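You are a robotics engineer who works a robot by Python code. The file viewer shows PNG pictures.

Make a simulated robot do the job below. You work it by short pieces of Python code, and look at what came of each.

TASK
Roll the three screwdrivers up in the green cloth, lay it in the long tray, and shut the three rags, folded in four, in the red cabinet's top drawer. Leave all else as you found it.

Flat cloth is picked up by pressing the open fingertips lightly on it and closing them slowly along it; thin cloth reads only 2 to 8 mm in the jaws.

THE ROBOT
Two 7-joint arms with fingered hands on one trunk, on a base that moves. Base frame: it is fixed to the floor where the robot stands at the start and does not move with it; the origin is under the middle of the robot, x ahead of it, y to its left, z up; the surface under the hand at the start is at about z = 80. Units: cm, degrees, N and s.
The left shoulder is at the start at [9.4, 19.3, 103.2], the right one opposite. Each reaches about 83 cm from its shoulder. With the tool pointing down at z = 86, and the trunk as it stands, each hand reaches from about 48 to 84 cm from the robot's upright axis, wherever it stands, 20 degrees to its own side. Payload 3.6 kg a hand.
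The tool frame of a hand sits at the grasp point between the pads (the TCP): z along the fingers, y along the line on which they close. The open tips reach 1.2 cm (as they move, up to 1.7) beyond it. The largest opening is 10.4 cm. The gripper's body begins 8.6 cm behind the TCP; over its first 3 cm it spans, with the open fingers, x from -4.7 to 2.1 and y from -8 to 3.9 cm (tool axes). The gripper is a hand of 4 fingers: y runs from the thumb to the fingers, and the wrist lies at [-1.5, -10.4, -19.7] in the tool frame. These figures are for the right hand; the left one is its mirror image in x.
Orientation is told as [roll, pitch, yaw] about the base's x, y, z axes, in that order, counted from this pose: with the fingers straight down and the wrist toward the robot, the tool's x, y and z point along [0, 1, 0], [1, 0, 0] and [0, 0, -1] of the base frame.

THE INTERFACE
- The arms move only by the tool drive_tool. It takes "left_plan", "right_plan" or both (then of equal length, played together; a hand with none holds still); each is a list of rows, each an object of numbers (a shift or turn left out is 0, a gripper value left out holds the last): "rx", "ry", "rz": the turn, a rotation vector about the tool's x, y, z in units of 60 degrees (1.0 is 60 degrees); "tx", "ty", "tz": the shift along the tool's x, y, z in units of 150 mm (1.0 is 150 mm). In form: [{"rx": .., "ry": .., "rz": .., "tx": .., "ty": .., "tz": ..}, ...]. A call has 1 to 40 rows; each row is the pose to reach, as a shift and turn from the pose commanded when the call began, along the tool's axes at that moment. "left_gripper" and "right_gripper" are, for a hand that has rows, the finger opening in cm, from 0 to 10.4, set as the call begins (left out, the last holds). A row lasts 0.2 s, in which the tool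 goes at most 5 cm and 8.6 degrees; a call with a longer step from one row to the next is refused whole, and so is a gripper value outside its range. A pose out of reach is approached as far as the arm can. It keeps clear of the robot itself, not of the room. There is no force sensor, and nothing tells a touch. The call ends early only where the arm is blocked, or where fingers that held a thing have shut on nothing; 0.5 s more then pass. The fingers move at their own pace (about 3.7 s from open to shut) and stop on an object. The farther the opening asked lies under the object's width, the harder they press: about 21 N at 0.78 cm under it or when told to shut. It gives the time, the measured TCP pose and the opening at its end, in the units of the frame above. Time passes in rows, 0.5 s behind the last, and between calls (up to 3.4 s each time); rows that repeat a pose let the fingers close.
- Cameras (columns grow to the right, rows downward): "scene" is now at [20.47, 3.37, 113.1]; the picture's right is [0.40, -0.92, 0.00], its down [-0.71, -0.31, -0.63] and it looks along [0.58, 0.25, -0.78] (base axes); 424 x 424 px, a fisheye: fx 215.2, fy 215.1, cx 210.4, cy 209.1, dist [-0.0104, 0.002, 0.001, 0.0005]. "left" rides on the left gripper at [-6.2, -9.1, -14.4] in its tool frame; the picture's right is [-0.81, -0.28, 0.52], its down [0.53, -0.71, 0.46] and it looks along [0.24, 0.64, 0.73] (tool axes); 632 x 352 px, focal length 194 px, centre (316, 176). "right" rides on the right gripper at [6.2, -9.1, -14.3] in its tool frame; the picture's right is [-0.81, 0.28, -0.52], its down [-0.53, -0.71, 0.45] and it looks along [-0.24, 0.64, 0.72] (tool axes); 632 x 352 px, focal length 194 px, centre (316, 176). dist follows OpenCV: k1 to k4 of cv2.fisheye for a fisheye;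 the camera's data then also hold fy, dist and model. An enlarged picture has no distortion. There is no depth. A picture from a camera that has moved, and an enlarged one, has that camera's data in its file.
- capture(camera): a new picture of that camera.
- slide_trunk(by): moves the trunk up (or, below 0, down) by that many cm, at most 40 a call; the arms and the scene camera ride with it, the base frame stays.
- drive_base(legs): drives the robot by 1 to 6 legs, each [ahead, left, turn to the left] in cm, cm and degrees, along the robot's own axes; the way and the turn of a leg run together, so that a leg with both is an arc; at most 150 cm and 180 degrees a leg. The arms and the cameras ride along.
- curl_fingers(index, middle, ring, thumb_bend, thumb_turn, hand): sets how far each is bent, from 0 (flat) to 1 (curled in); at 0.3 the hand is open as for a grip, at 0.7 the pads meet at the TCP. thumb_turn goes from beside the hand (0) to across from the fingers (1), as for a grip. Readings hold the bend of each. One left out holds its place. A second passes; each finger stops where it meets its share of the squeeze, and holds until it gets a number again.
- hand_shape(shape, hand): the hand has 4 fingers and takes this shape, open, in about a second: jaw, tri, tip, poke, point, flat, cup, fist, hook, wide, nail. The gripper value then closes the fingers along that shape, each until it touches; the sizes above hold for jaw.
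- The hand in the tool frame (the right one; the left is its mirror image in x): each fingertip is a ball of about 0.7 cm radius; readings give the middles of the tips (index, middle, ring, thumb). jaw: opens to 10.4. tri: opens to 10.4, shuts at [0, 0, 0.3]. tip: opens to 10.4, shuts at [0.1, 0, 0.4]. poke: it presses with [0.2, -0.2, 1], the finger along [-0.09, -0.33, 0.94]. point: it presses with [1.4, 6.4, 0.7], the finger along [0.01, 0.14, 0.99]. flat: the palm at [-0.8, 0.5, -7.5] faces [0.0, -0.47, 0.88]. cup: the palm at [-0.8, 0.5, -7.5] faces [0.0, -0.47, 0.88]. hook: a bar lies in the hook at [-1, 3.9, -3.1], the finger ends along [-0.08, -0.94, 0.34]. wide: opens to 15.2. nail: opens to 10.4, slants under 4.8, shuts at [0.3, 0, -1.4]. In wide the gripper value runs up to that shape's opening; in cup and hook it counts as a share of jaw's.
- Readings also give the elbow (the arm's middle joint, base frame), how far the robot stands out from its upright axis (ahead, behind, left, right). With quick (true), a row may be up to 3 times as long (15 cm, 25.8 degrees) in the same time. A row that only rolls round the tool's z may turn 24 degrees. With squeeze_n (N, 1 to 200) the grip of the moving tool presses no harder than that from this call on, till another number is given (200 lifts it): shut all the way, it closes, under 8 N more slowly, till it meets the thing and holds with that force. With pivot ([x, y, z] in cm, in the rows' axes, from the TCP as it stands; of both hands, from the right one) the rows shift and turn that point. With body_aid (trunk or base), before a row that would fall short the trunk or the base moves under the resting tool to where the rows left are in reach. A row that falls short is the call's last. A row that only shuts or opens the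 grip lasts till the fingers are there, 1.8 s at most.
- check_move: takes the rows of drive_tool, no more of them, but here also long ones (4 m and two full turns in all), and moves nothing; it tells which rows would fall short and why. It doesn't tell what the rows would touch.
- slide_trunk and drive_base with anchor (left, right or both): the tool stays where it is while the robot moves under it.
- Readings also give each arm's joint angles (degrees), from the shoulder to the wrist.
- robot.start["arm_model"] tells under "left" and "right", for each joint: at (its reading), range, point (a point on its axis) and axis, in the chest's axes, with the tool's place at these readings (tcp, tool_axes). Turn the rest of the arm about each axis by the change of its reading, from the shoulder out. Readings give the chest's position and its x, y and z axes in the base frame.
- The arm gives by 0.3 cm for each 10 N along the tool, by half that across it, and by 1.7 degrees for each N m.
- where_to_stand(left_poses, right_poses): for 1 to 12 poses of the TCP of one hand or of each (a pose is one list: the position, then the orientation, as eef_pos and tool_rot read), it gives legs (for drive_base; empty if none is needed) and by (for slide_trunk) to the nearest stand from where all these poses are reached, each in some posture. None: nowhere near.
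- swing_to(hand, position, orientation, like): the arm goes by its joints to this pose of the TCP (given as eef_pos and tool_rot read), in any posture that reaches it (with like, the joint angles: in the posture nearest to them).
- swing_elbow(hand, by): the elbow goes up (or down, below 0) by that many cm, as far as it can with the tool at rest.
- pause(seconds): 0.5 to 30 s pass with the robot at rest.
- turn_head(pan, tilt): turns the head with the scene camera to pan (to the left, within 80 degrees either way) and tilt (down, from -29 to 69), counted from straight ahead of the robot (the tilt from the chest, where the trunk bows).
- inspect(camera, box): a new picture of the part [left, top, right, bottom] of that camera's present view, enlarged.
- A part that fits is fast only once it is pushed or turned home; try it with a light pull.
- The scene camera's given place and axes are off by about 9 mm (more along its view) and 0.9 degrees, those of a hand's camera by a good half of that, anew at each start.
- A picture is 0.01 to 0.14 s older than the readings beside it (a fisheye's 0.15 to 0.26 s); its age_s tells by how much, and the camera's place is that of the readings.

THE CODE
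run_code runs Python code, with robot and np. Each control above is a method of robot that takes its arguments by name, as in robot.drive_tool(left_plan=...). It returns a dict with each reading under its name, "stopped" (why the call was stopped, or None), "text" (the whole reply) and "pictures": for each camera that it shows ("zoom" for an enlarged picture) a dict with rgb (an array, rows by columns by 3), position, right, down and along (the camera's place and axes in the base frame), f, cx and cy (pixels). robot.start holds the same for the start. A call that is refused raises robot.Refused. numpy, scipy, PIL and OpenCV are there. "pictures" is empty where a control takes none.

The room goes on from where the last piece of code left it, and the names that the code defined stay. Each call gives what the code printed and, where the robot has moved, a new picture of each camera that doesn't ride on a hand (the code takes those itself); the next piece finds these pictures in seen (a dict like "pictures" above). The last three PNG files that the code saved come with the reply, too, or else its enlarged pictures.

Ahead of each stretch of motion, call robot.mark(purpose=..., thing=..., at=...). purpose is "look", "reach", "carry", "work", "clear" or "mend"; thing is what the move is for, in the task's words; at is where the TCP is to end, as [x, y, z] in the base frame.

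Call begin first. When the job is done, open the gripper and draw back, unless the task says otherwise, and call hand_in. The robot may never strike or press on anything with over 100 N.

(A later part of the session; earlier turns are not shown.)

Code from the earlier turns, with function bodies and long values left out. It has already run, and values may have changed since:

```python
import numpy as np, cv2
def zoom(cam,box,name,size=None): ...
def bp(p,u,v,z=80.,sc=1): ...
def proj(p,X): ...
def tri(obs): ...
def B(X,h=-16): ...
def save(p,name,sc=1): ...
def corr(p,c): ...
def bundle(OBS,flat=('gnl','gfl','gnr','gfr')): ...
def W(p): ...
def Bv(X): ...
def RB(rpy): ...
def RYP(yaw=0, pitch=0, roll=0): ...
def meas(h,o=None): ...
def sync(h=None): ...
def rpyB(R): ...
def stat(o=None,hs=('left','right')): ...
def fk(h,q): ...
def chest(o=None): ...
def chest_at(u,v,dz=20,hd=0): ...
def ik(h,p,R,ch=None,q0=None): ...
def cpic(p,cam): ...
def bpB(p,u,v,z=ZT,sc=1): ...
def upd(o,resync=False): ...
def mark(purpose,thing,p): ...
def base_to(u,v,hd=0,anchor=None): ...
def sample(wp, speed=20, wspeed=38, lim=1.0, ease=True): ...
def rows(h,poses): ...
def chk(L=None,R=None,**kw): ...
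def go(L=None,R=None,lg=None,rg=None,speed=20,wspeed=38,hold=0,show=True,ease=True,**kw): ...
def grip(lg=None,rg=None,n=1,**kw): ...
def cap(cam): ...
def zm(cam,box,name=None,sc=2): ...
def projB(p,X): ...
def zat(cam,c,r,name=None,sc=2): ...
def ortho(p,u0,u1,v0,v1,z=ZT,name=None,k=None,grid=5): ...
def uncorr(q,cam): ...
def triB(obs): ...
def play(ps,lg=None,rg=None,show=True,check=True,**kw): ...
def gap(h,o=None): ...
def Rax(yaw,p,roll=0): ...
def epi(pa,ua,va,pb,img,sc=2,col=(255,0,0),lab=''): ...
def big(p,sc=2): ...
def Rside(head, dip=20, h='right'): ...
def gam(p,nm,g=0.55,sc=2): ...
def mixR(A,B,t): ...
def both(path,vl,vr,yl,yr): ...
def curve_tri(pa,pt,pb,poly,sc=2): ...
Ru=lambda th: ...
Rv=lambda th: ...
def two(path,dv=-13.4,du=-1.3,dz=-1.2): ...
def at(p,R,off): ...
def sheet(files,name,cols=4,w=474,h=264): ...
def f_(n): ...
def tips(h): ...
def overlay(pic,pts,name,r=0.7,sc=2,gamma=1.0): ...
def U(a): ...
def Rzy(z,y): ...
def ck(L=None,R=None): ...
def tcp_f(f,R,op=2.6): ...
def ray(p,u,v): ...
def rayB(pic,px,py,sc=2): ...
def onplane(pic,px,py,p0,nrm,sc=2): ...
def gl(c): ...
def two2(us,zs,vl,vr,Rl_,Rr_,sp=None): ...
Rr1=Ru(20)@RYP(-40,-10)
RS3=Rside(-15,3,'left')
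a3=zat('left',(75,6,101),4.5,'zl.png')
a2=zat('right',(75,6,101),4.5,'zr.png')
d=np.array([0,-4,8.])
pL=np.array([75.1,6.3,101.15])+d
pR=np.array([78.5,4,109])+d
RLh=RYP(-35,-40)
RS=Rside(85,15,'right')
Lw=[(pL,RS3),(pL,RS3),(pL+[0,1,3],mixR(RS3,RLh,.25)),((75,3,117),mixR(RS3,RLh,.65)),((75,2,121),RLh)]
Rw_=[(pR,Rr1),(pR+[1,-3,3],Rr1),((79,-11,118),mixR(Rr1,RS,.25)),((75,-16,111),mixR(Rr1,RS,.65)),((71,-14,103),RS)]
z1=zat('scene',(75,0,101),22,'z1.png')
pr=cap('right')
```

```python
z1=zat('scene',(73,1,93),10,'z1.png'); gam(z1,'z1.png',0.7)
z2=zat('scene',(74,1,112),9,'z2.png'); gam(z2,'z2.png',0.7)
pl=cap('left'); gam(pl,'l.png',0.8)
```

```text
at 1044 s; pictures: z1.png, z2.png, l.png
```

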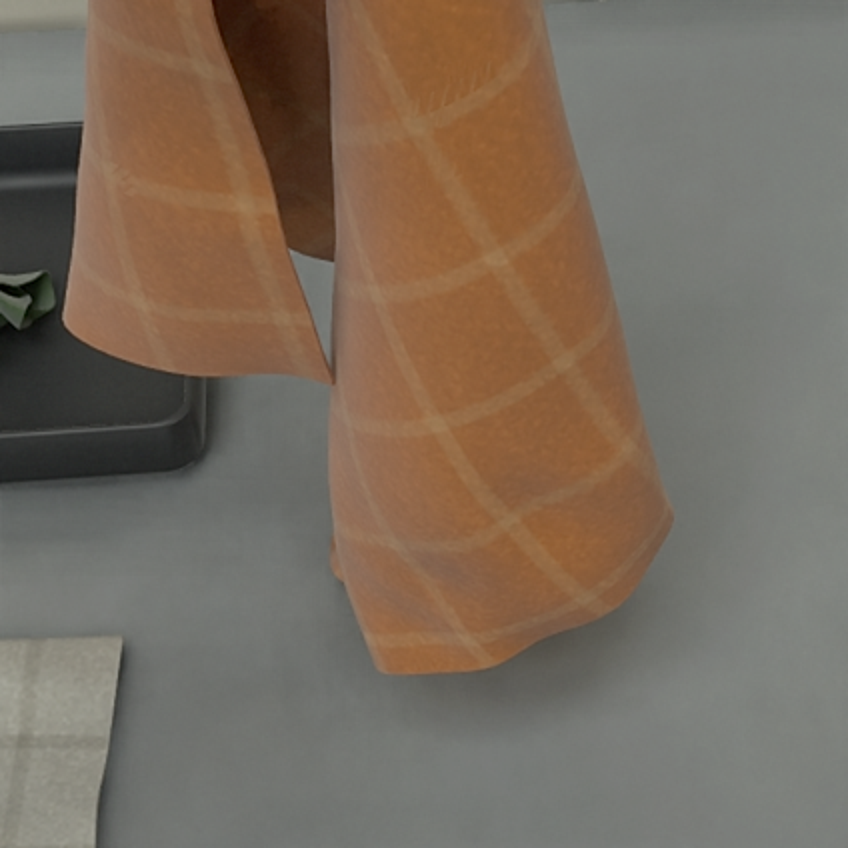

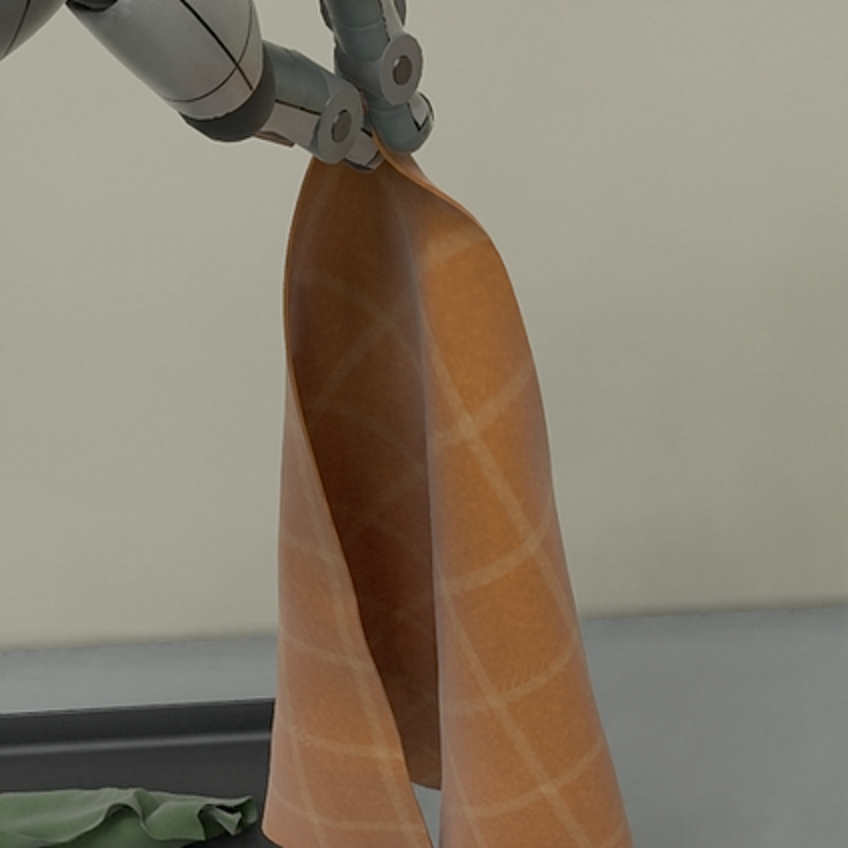

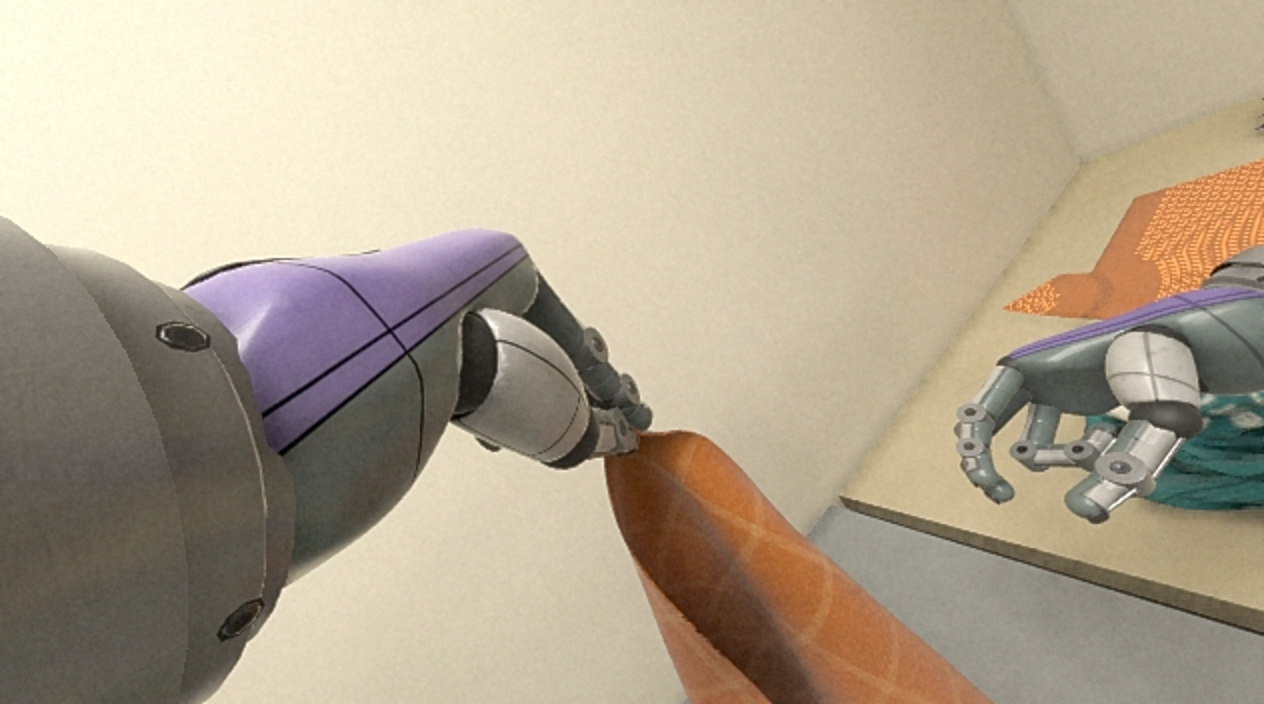

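```python
RLh2=RYP(-100,-42)
ck(L=[((74,3,121),RLh2)])
mark('work','orange rag',(74,3,121))
go(L=[((74,3,121),RLh2)],R=[((72,-13,104),RS)],speed=10,wspeed=28,hold=3)
print(gap('left'))
z1=zat('scene',(74,0,101),20,'z1.png'); gam(z1,'z1.png',0.8); z3=zat('right',(74,1,102),13,'z3.png'); gam(z3,'z3.png',0.8)
```

```text
10 rows: every row is in reach
left uvz [ 73.97   2.89 121.02] rpy [  -0.1  -42.1 -100. ] open 0.0 q [92.7, 34.4, -46.1, 81.7, 134.5, -73.8, -56.0] elb [ 56.  36. 116.] err [-0.03 -0.11  0.02]
right uvz [ 71.97 -13.14 103.95] rpy [74.9 -0.2 -5. ] open 2.7 q [110.3, 75.6, -119.1, 117.9, 70.2, 14.9, 84.1] elb [ 40. -48. 121.] err [-0.03 -0.14 -0.05]
base [24.95  0.88] -0.1 t 1047.5 stopped None
[0.29 1.04]
at 1049 s; pictures: scene, z1.png, z3.png
```

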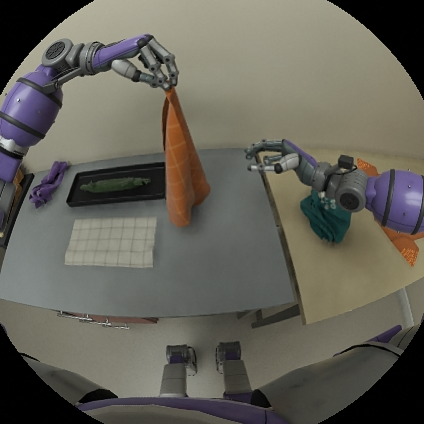

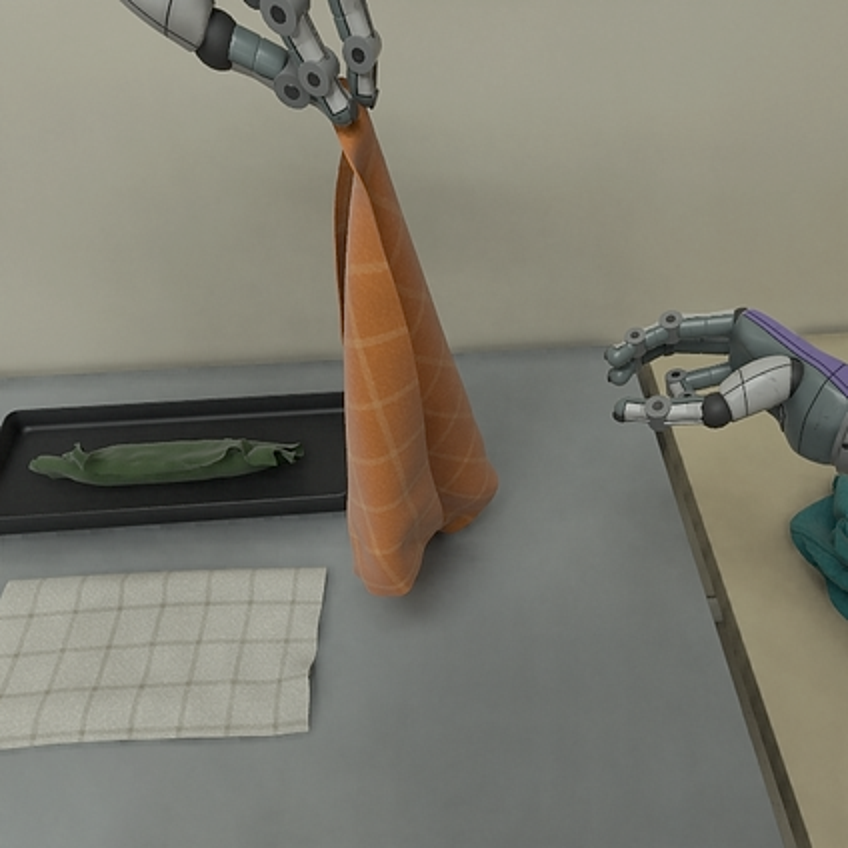

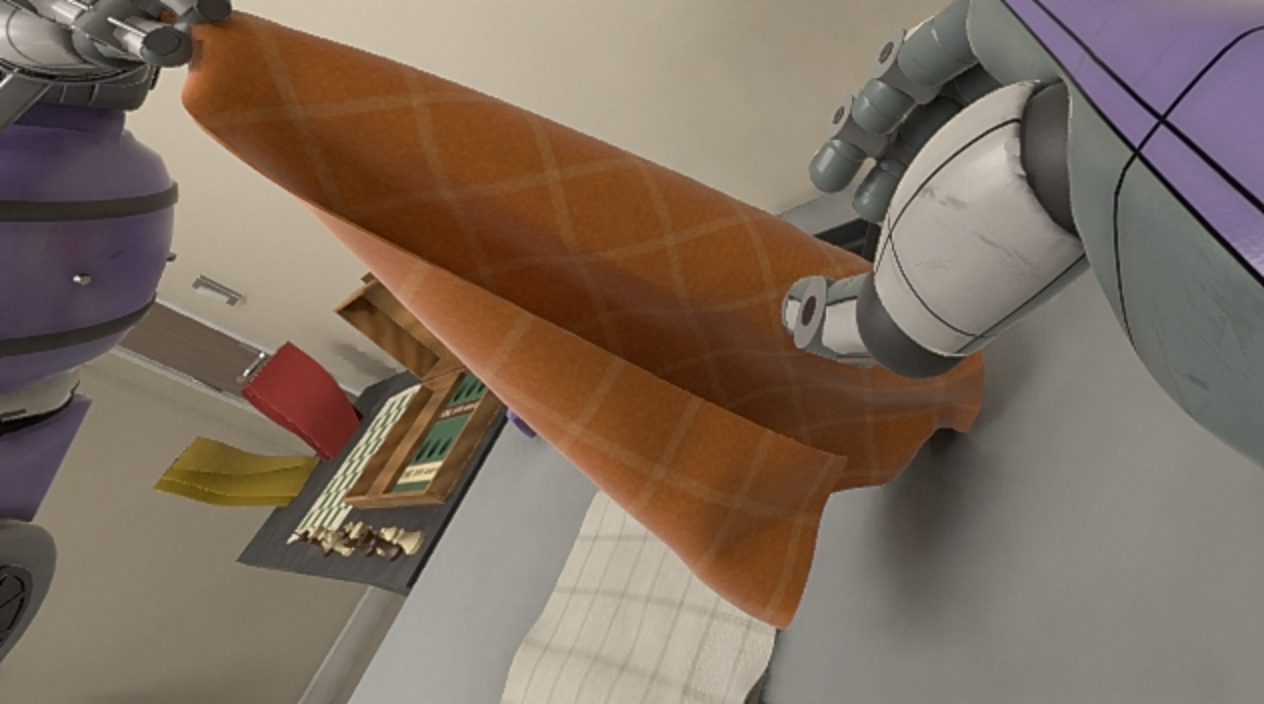

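```python
B_,e=triB([(z1,443,525,2),(z3,847,457,2)]); print(B_,e)
z1=zat('scene',B_,7,'z1.png'); gam(z1,'z1.png',0.7); z3=zat('right',B_,6,'z3.png'); gam(z3,'z3.png',0.7)
```

```text
[72.42  0.21 88.84] [0.13, 0.13]
at 1050 s; pictures: z1.png, z3.png
```

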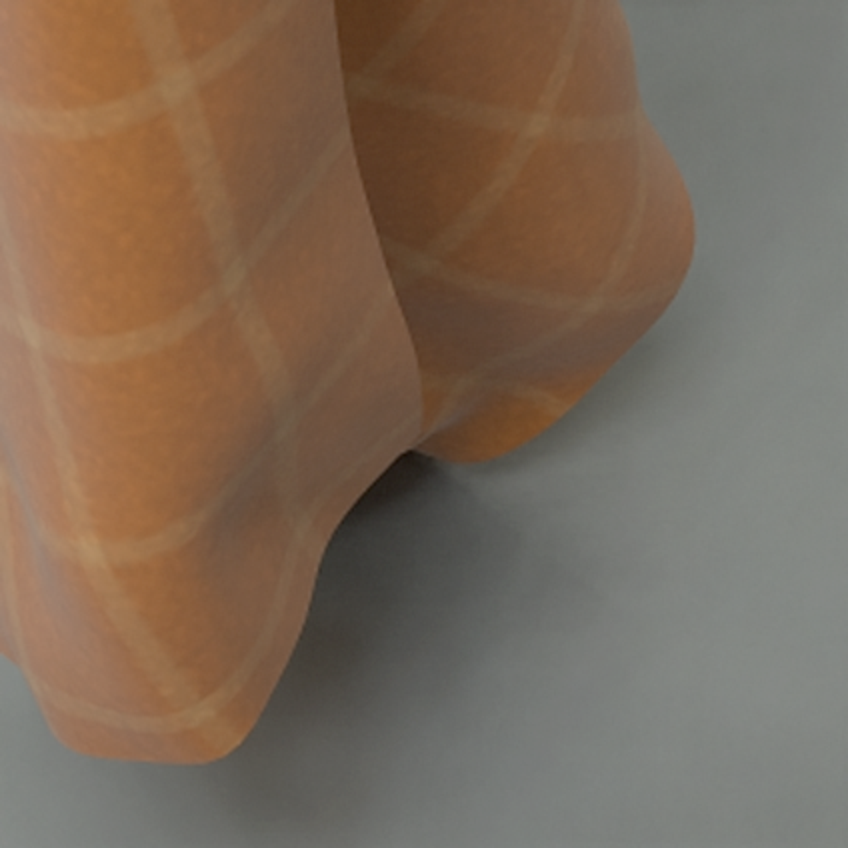

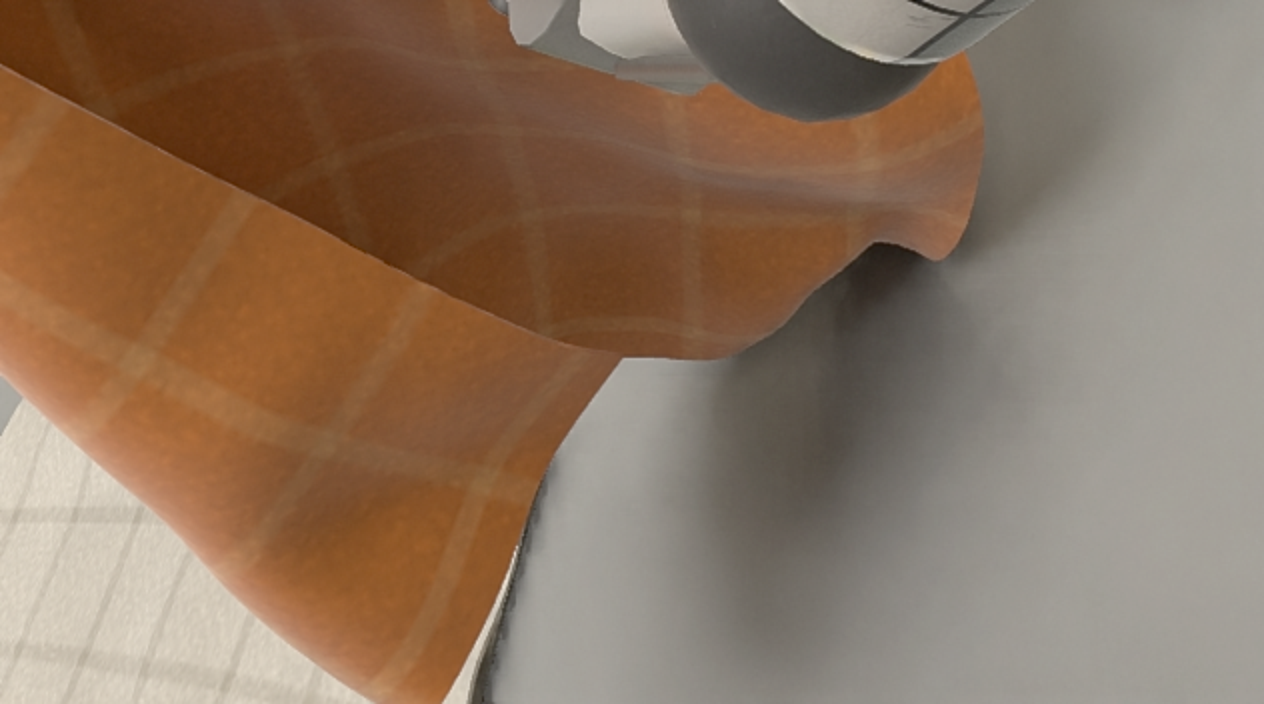

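```python
z1=zat('scene',B_,7,'z1.png'); z3=zat('right',B_,6,'z3.png'); gam(z1,'z1.png',0.7); gam(z3,'z3.png',0.7)
print(triB([(z1,422,440,2),(z3,625,353,2)]))
for p in [(418,370),(400,300),(360,170),(338,20)]: print('e1',curve_tri(z1,p,z3,[(625,353),(560,342),(430,285),(250,195),(0,68)]))
for p in [(380,478),(335,530),(300,630)]: print('bot',curve_tri(z1,p,z3,[(625,353),(553,458),(520,545),(490,615),(445,703)]))
print('x',triB([(z1,292,420,2),(z3,330,440,2)]),triB([(z1,305,518,2),(z3,483,478,2)]))
print('body',triB([(z1,430,265,2),(z3,692,210,2)]),triB([(z1,590,308,2),(z3,862,165,2)]))
```

```text
(array([71.7 ,  0.26, 89.03]), [0.02, 0.02])
e1 (array([71.13,  0.19, 91.85]), 0.01)
e1 (array([71.  ,  0.37, 93.93]), 0.0)
e1 (array([70.93,  0.8 , 97.33]), 0.01)
e1 (array([ 70.8 ,   0.87, 100.78]), 0.02)
bot (array([71.08,  1.03, 88.81]), 0.01)
bot (array([70.06,  1.86, 88.76]), 0.01)
bot (array([68.07,  2.51, 88.7 ]), 0.0)
x (array([68.53,  2.14, 94.04]), [0.07, 0.07]) (array([69.19,  2.24, 90.26]), [0.1, 0.1])
body (array([75.16, -0.16, 88.82]), [0.52, 0.52]) (array([76.36, -3.04, 86.51]), [0.02, 0.02])
at 1050 s; pictures: z1.png, z3.png
```

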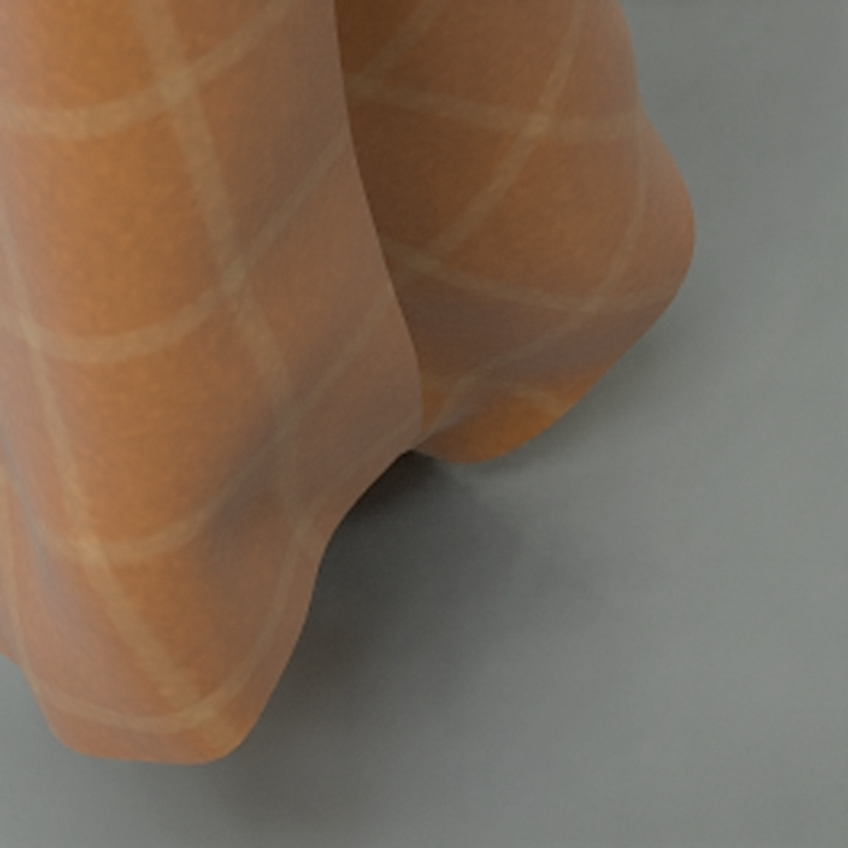

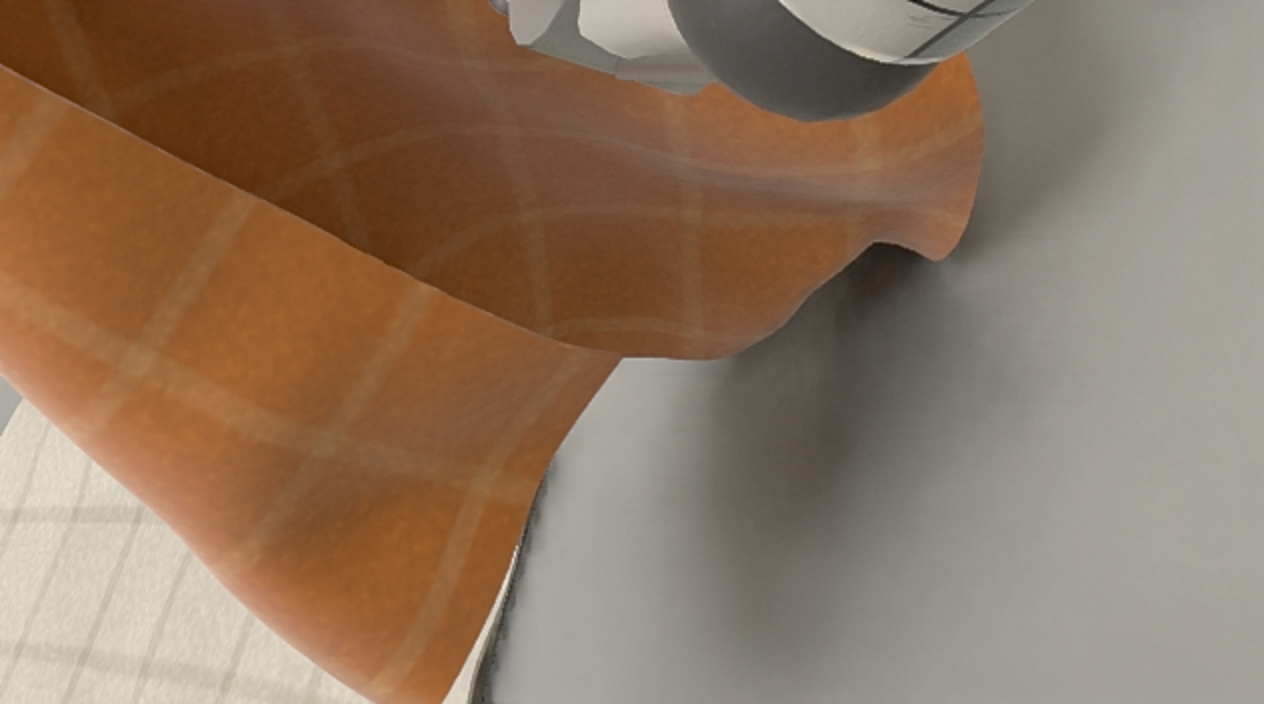

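```python
RSb=Rside(108,15,'right'); Pb=np.array([70.55,1.3,90.8])
mark('reach','orange rag',Pb)
go(R=[((72.5,-8,96),Rside(98,15,'right')),(Pb-4*RSb[:,2]+[0.4,0,0],RSb,10),(Pb,RSb,5)],speed=14)
print(tips('right'))
z1=zat('scene',Pb,6,'z1.png'); z3=zat('right',Pb,5,'z3.png'); gam(z1,'z1.png',0.7); gam(z3,'z3.png',0.7)
```

```text
right uvz [70.55  1.19 90.83] rpy [75.2 -0.2 18.1] open 2.7 q [95.7, 41.0, -122.8, 90.4, 53.1, 32.0, 95.6] elb [ 54. -37. 114.] err [ 0.   -0.11  0.03]
base [24.95  0.88] -0.1 t 1053.2 stopped None
[[72.24  2.5  91.53]
 [72.42  1.96 89.84]
 [71.71 -4.68 89.81]
 [68.5   0.79 90.74]]
at 1054 s; pictures: scene, z1.png, z3.png
```

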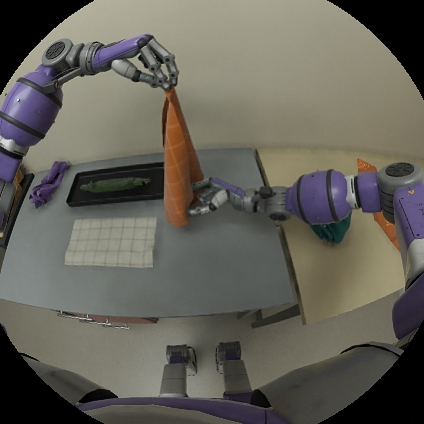

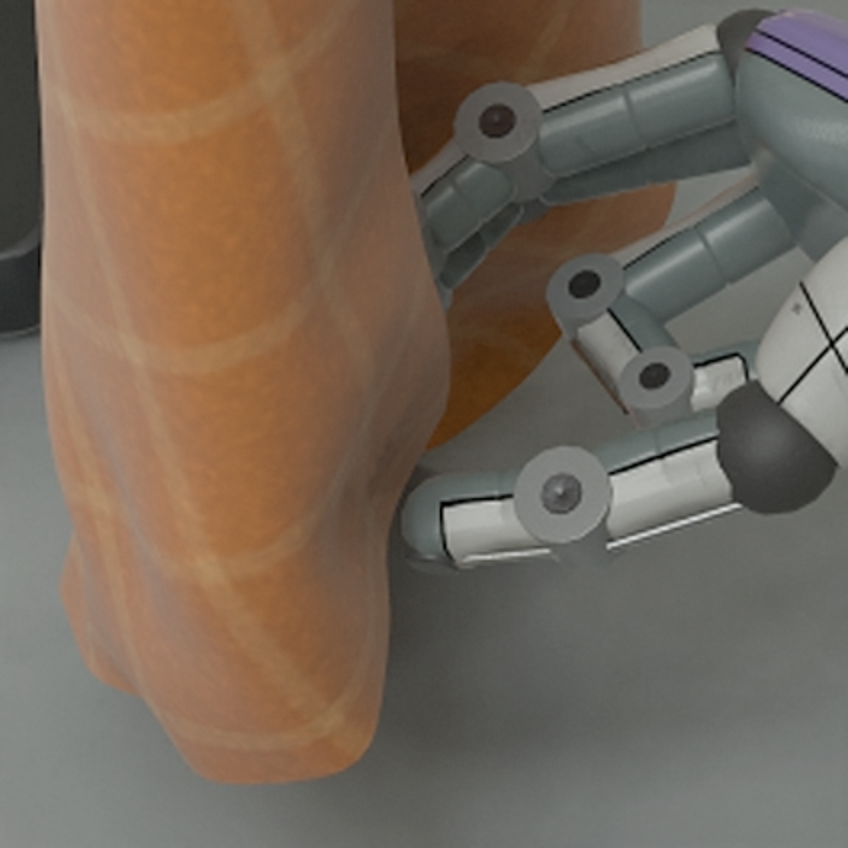

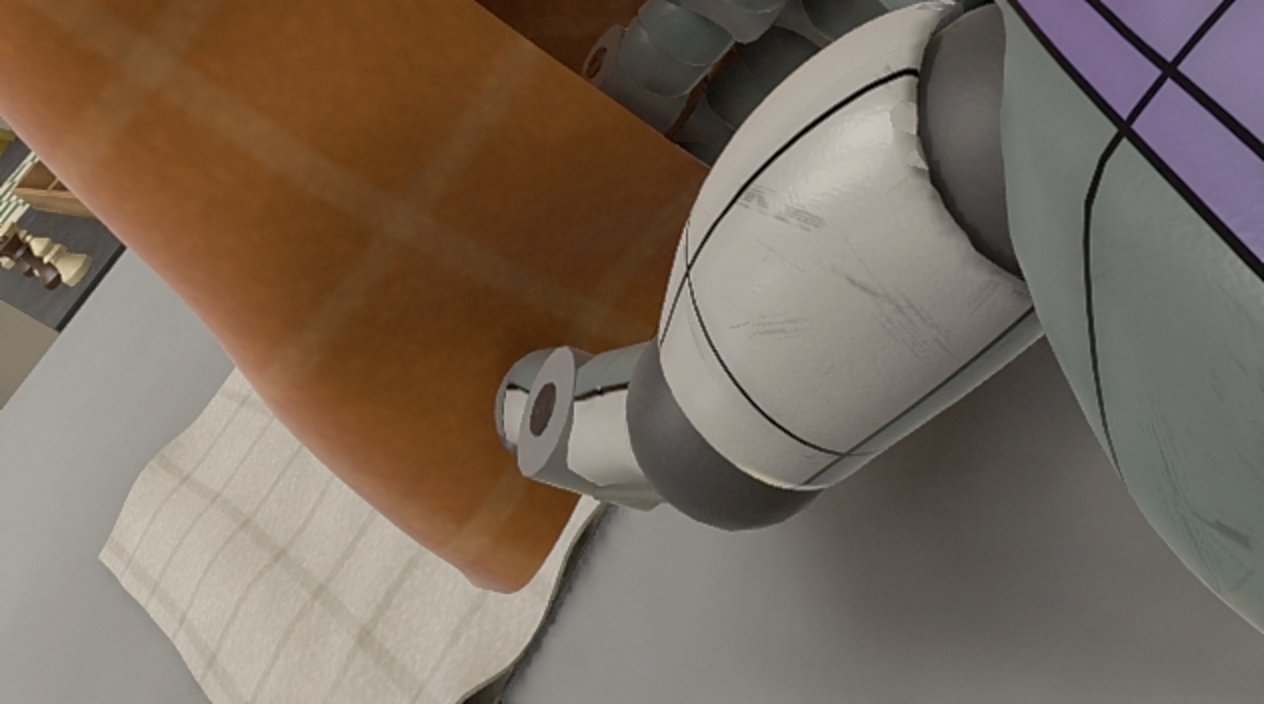

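```python
go(R=[(Pb+np.array([-0.6,0.5,0]),RSb)],rg=0,squeeze_n=20,speed=1.5,hold=4)
print(gap('right'),gap('left'))
z1=zat('scene',Pb,6,'z1.png'); gam(z1,'z1.png',0.7)
z2=zat('scene',(74,3,120),4,'z2.png'); gam(z2,'z2.png',0.7)
```

```text
right uvz [69.95  1.7  90.8 ] rpy [75.2 -0.2 18.1] open 0.0 q [94.8, 41.4, -121.7, 91.8, 53.8, 30.7, 93.9] elb [ 53. -37. 114.] err [ 0.  -0.1  0. ]
base [24.95  0.88] -0.1 t 1057.4 stopped None
[0.85 0.82] [0.29 1.04]
at 1059 s; pictures: scene, z1.png, z2.png
```

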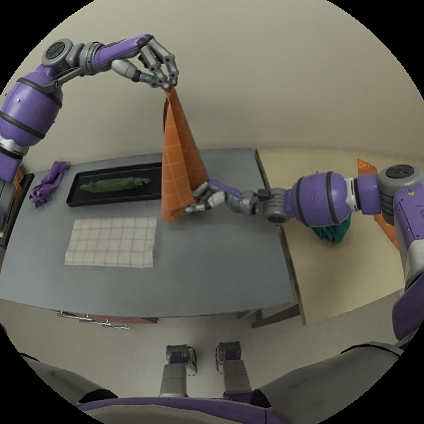

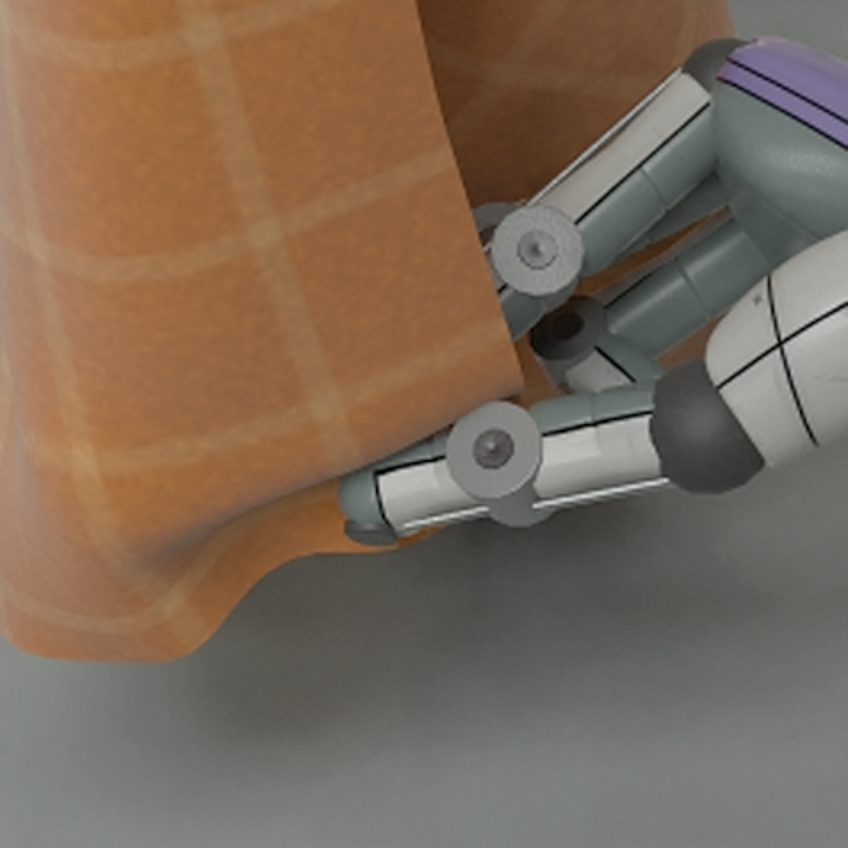

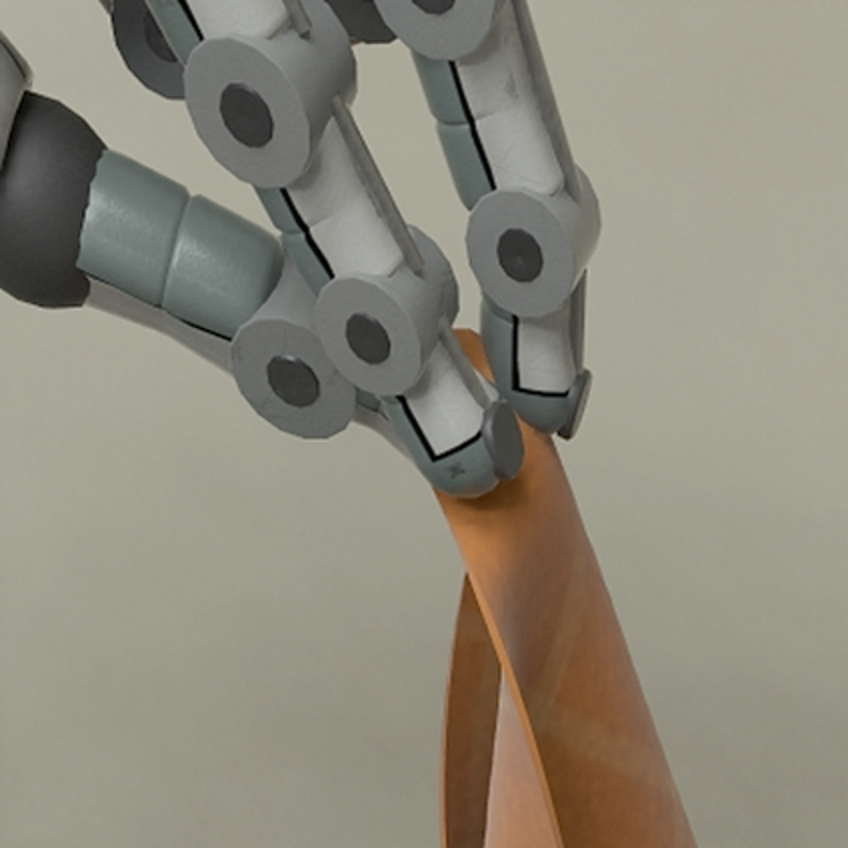

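```python
Rl=Rv(-30)@Ru(-25)@RYP(-8); Rr=Rv(-30)@Ru(12)@RYP(8)
mark('work','orange rag',(73,16,117))
Lw=[((74,7,122),mixR(RLh2,Rl,0.33)),((73.5,12.5,120.5),mixR(RLh2,Rl,0.7)),((73,15.8,117),Rl)]
Rw_=[((70.5,-8,97.5),mixR(RSb,Rr,0.3)),((72,-13.5,108),mixR(RSb,Rr,0.68)),((73,-13.8,117),Rr)]
print([round(np.linalg.norm(np.array(a[0])-b[0]),1) for a,b in zip(Lw,Rw_)])
go(L=Lw,R=Rw_,speed=14,hold=2)
print(gap('left'),gap('right'))
z1=zat('scene',(73,1,101),25,'z1.png')
pl=cap('left'); save(pl,'l.png',2)
```

```text
[np.float64(28.9), np.float64(28.9), np.float64(29.6)]
left uvz [ 72.96  15.68 117.01] rpy [-20.2 -32.9  -8.9] open 0.0 q [89.8, 76.9, -57.6, 138.9, 43.3, -45.2, 71.5] elb [ 40.  50. 121.] err [-0.04 -0.12  0.01]
right uvz [ 72.94 -13.98 116.96] rpy [  7.3 -31.3   9.2] open 0.0 q [124.6, 71.6, -91.0, 141.6, 38.6, -59.0, 78.4] elb [ 42. -47. 126.] err [-0.06 -0.18 -0.04]
base [24.95  0.88] -0.1 t 1062.3 stopped None
[0.23 0.89] [0.97 0.14]
at 1063 s; pictures: scene, z1.png, l.png
```

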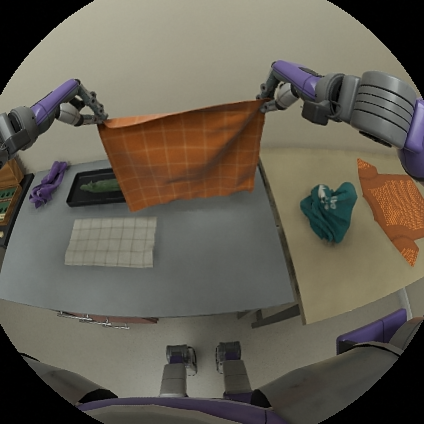

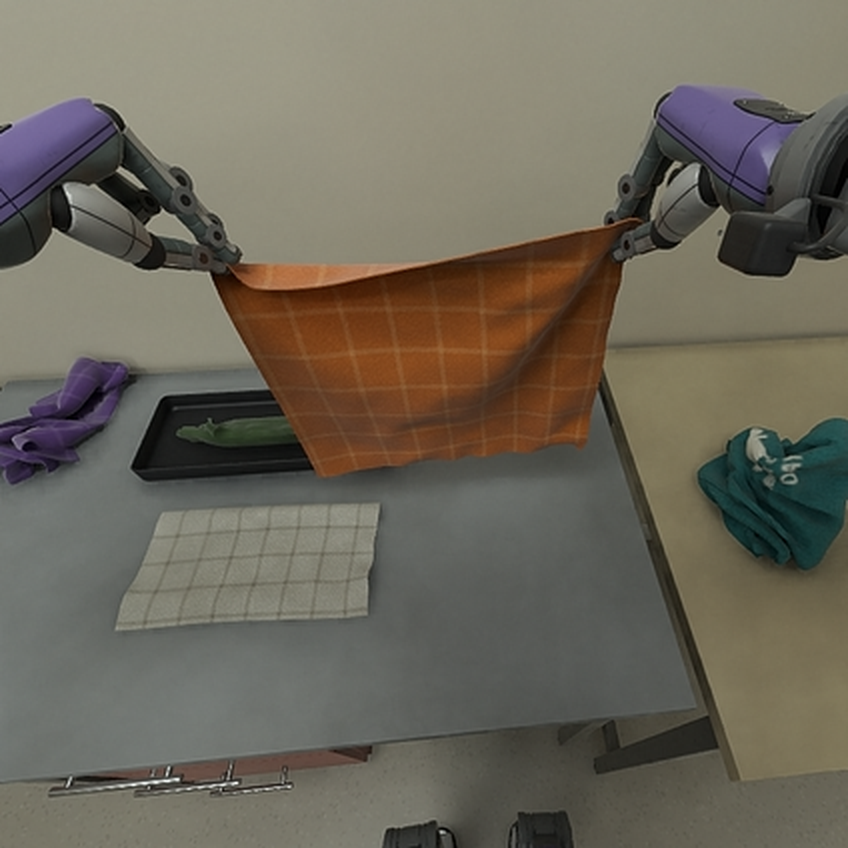

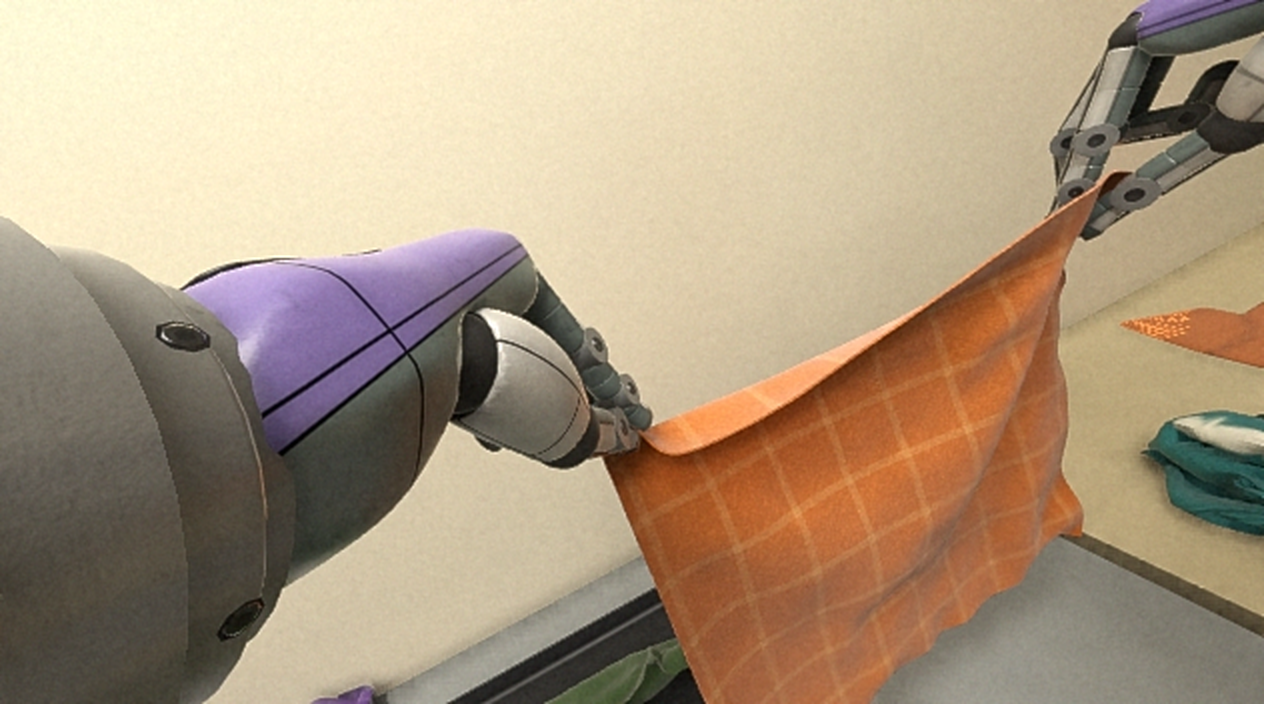

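```python
print(triB([(z1,587,447,2),(pl,1082,533,2)]))
mark('work','orange rag',(58,8.7,117))
base_to(10.3,-6.0); stat()
z1=zat('scene',(58,-6,100),26,'z1.png'); pr=cap('right'); save(pr,'r.png',2)
```

```text
(array([ 73.33, -15.59,  91.2 ]), [0.11, 0.11])
left uvz [ 58.16   9.04 117.07] rpy [-20.2 -32.9  -8.8] open 0.0 q [89.8, 76.9, -57.6, 138.8, 43.4, -45.1, 71.4] elb [ 25.  43. 121.] err [0. 0. 0.]
right uvz [ 58.19 -20.63 116.99] rpy [  7.4 -31.4   9.3] open 0.0 q [124.6, 71.6, -91.0, 141.6, 38.6, -59.0, 78.4] elb [ 28. -54. 126.] err [0. 0. 0.]
base [10.23 -5.51] -0.3 t 1065.2 stopped None
at 1066 s; pictures: scene, z1.png, r.png
```

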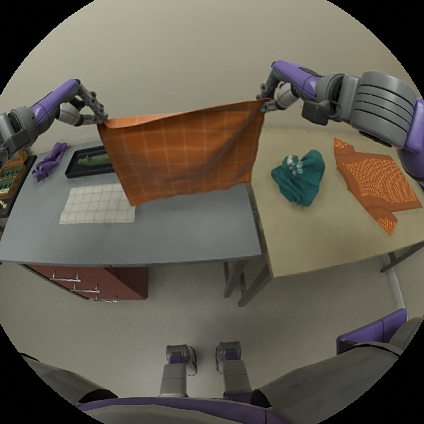

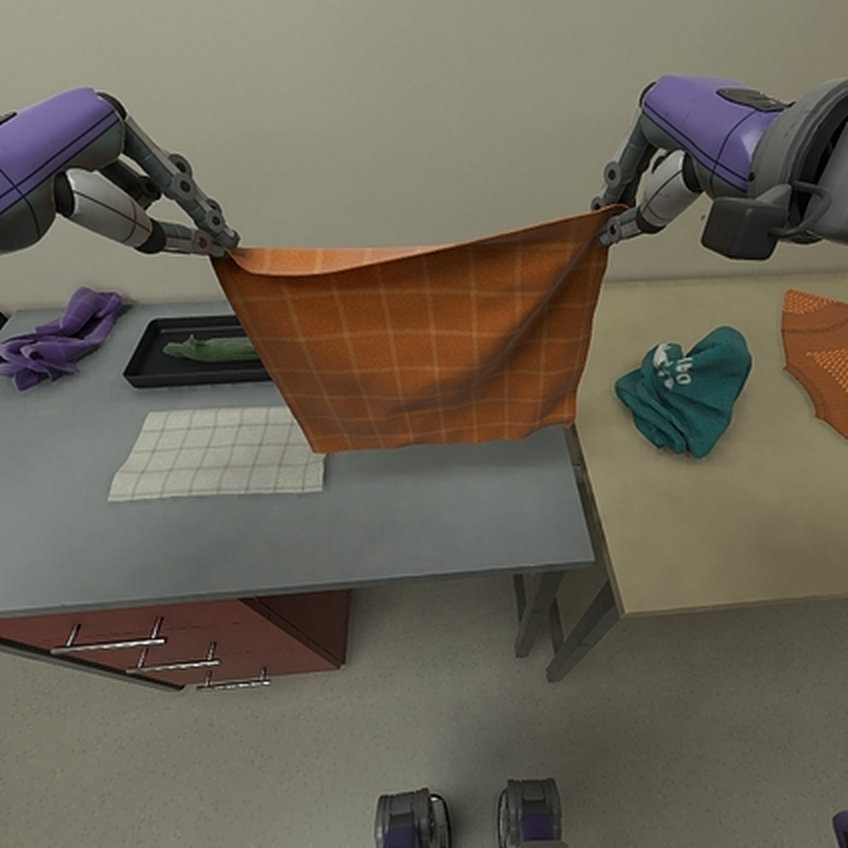

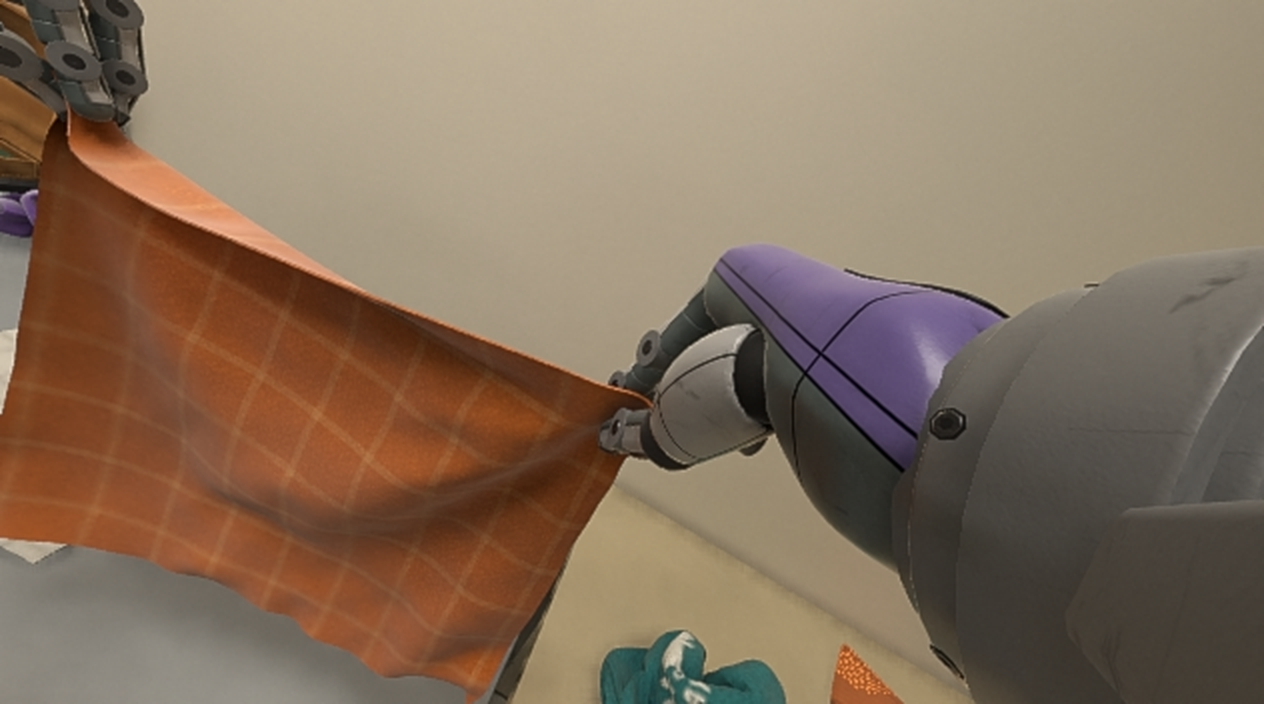

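```python
mark('work','orange rag',(74.8,8.9,94.6))
L_,R_=two2([58.3,58.7,62,67.5,72,74.8],[112,108.2,105.8,102.7,98.2,94.6],8.9,-20.9,Rl,Rr)
go(L=L_,R=R_,speed=9)
print(gap('left'),gap('right'))
zb=zat('scene',(65,-6,84),22,'z1.png')
pl=cap('left'); save(pl,'l.png',2)
```

```text
left uvz [74.93  8.91 94.52] rpy [-20.2 -32.8  -8.8] open 0.0 q [72.8, 48.5, -67.4, 89.3, 14.2, -14.9, 71.2] elb [ 34.  35. 109.] err [ 0.13  0.01 -0.08]
right uvz [ 74.91 -20.87  94.52] rpy [  7.4 -31.3   9.3] open 0.0 q [94.5, 48.6, -97.1, 94.9, -4.0, -31.6, 98.6] elb [ 37. -46. 116.] err [ 0.11  0.03 -0.08]
base [10.19 -5.54] -0.3 t 1071.2 stopped None
[0.27 0.76] [0.97 0.14]
at 1071 s; pictures: scene, z1.png, l.png
```

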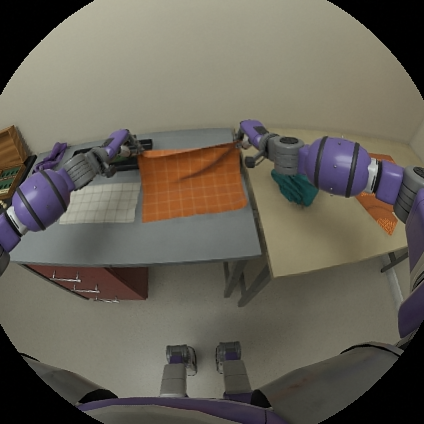

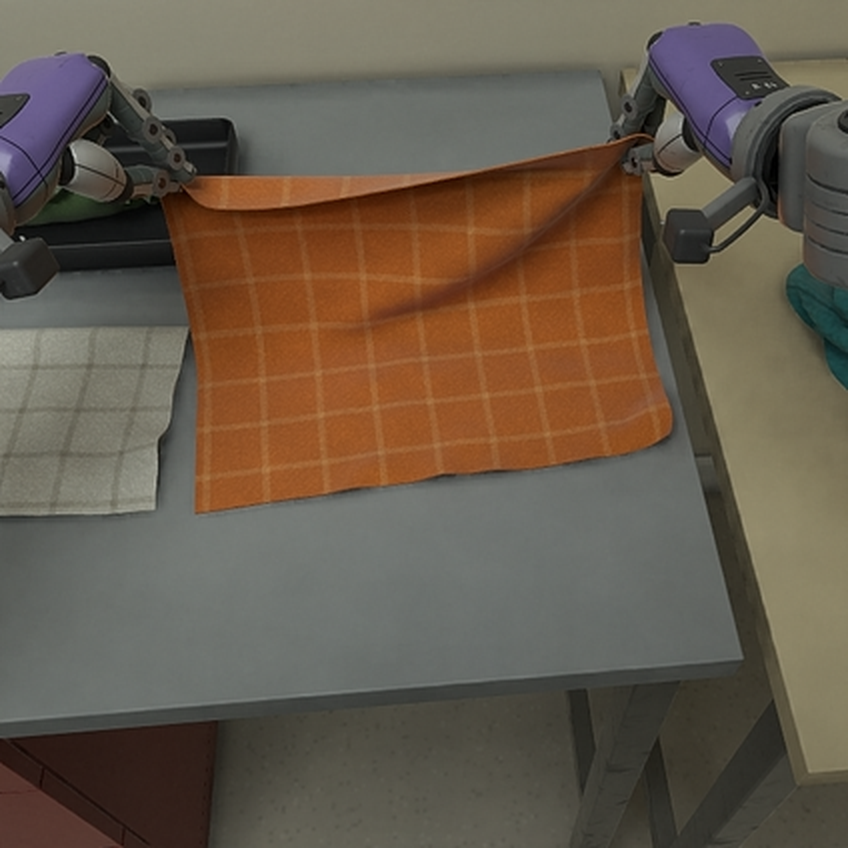

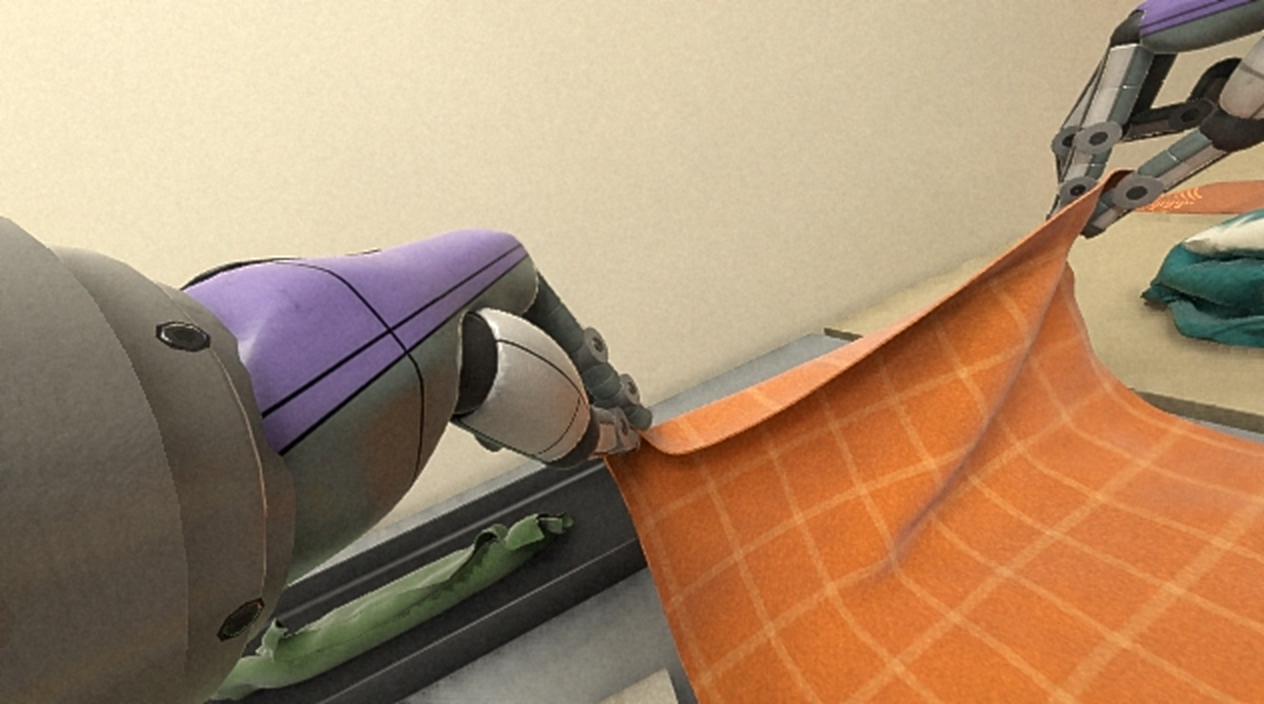

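```python
ortho(zb,52,80,-26,14,z=80.4,name='o1.png',grid=2)
z1=zat('scene',(61,-20,80.5),5,'z1.png')
z3=zat('right',(61,-20,80.5),6,'z3.png')
```

```text
at 1071 s; pictures: o1.png, z1.png, z3.png
```

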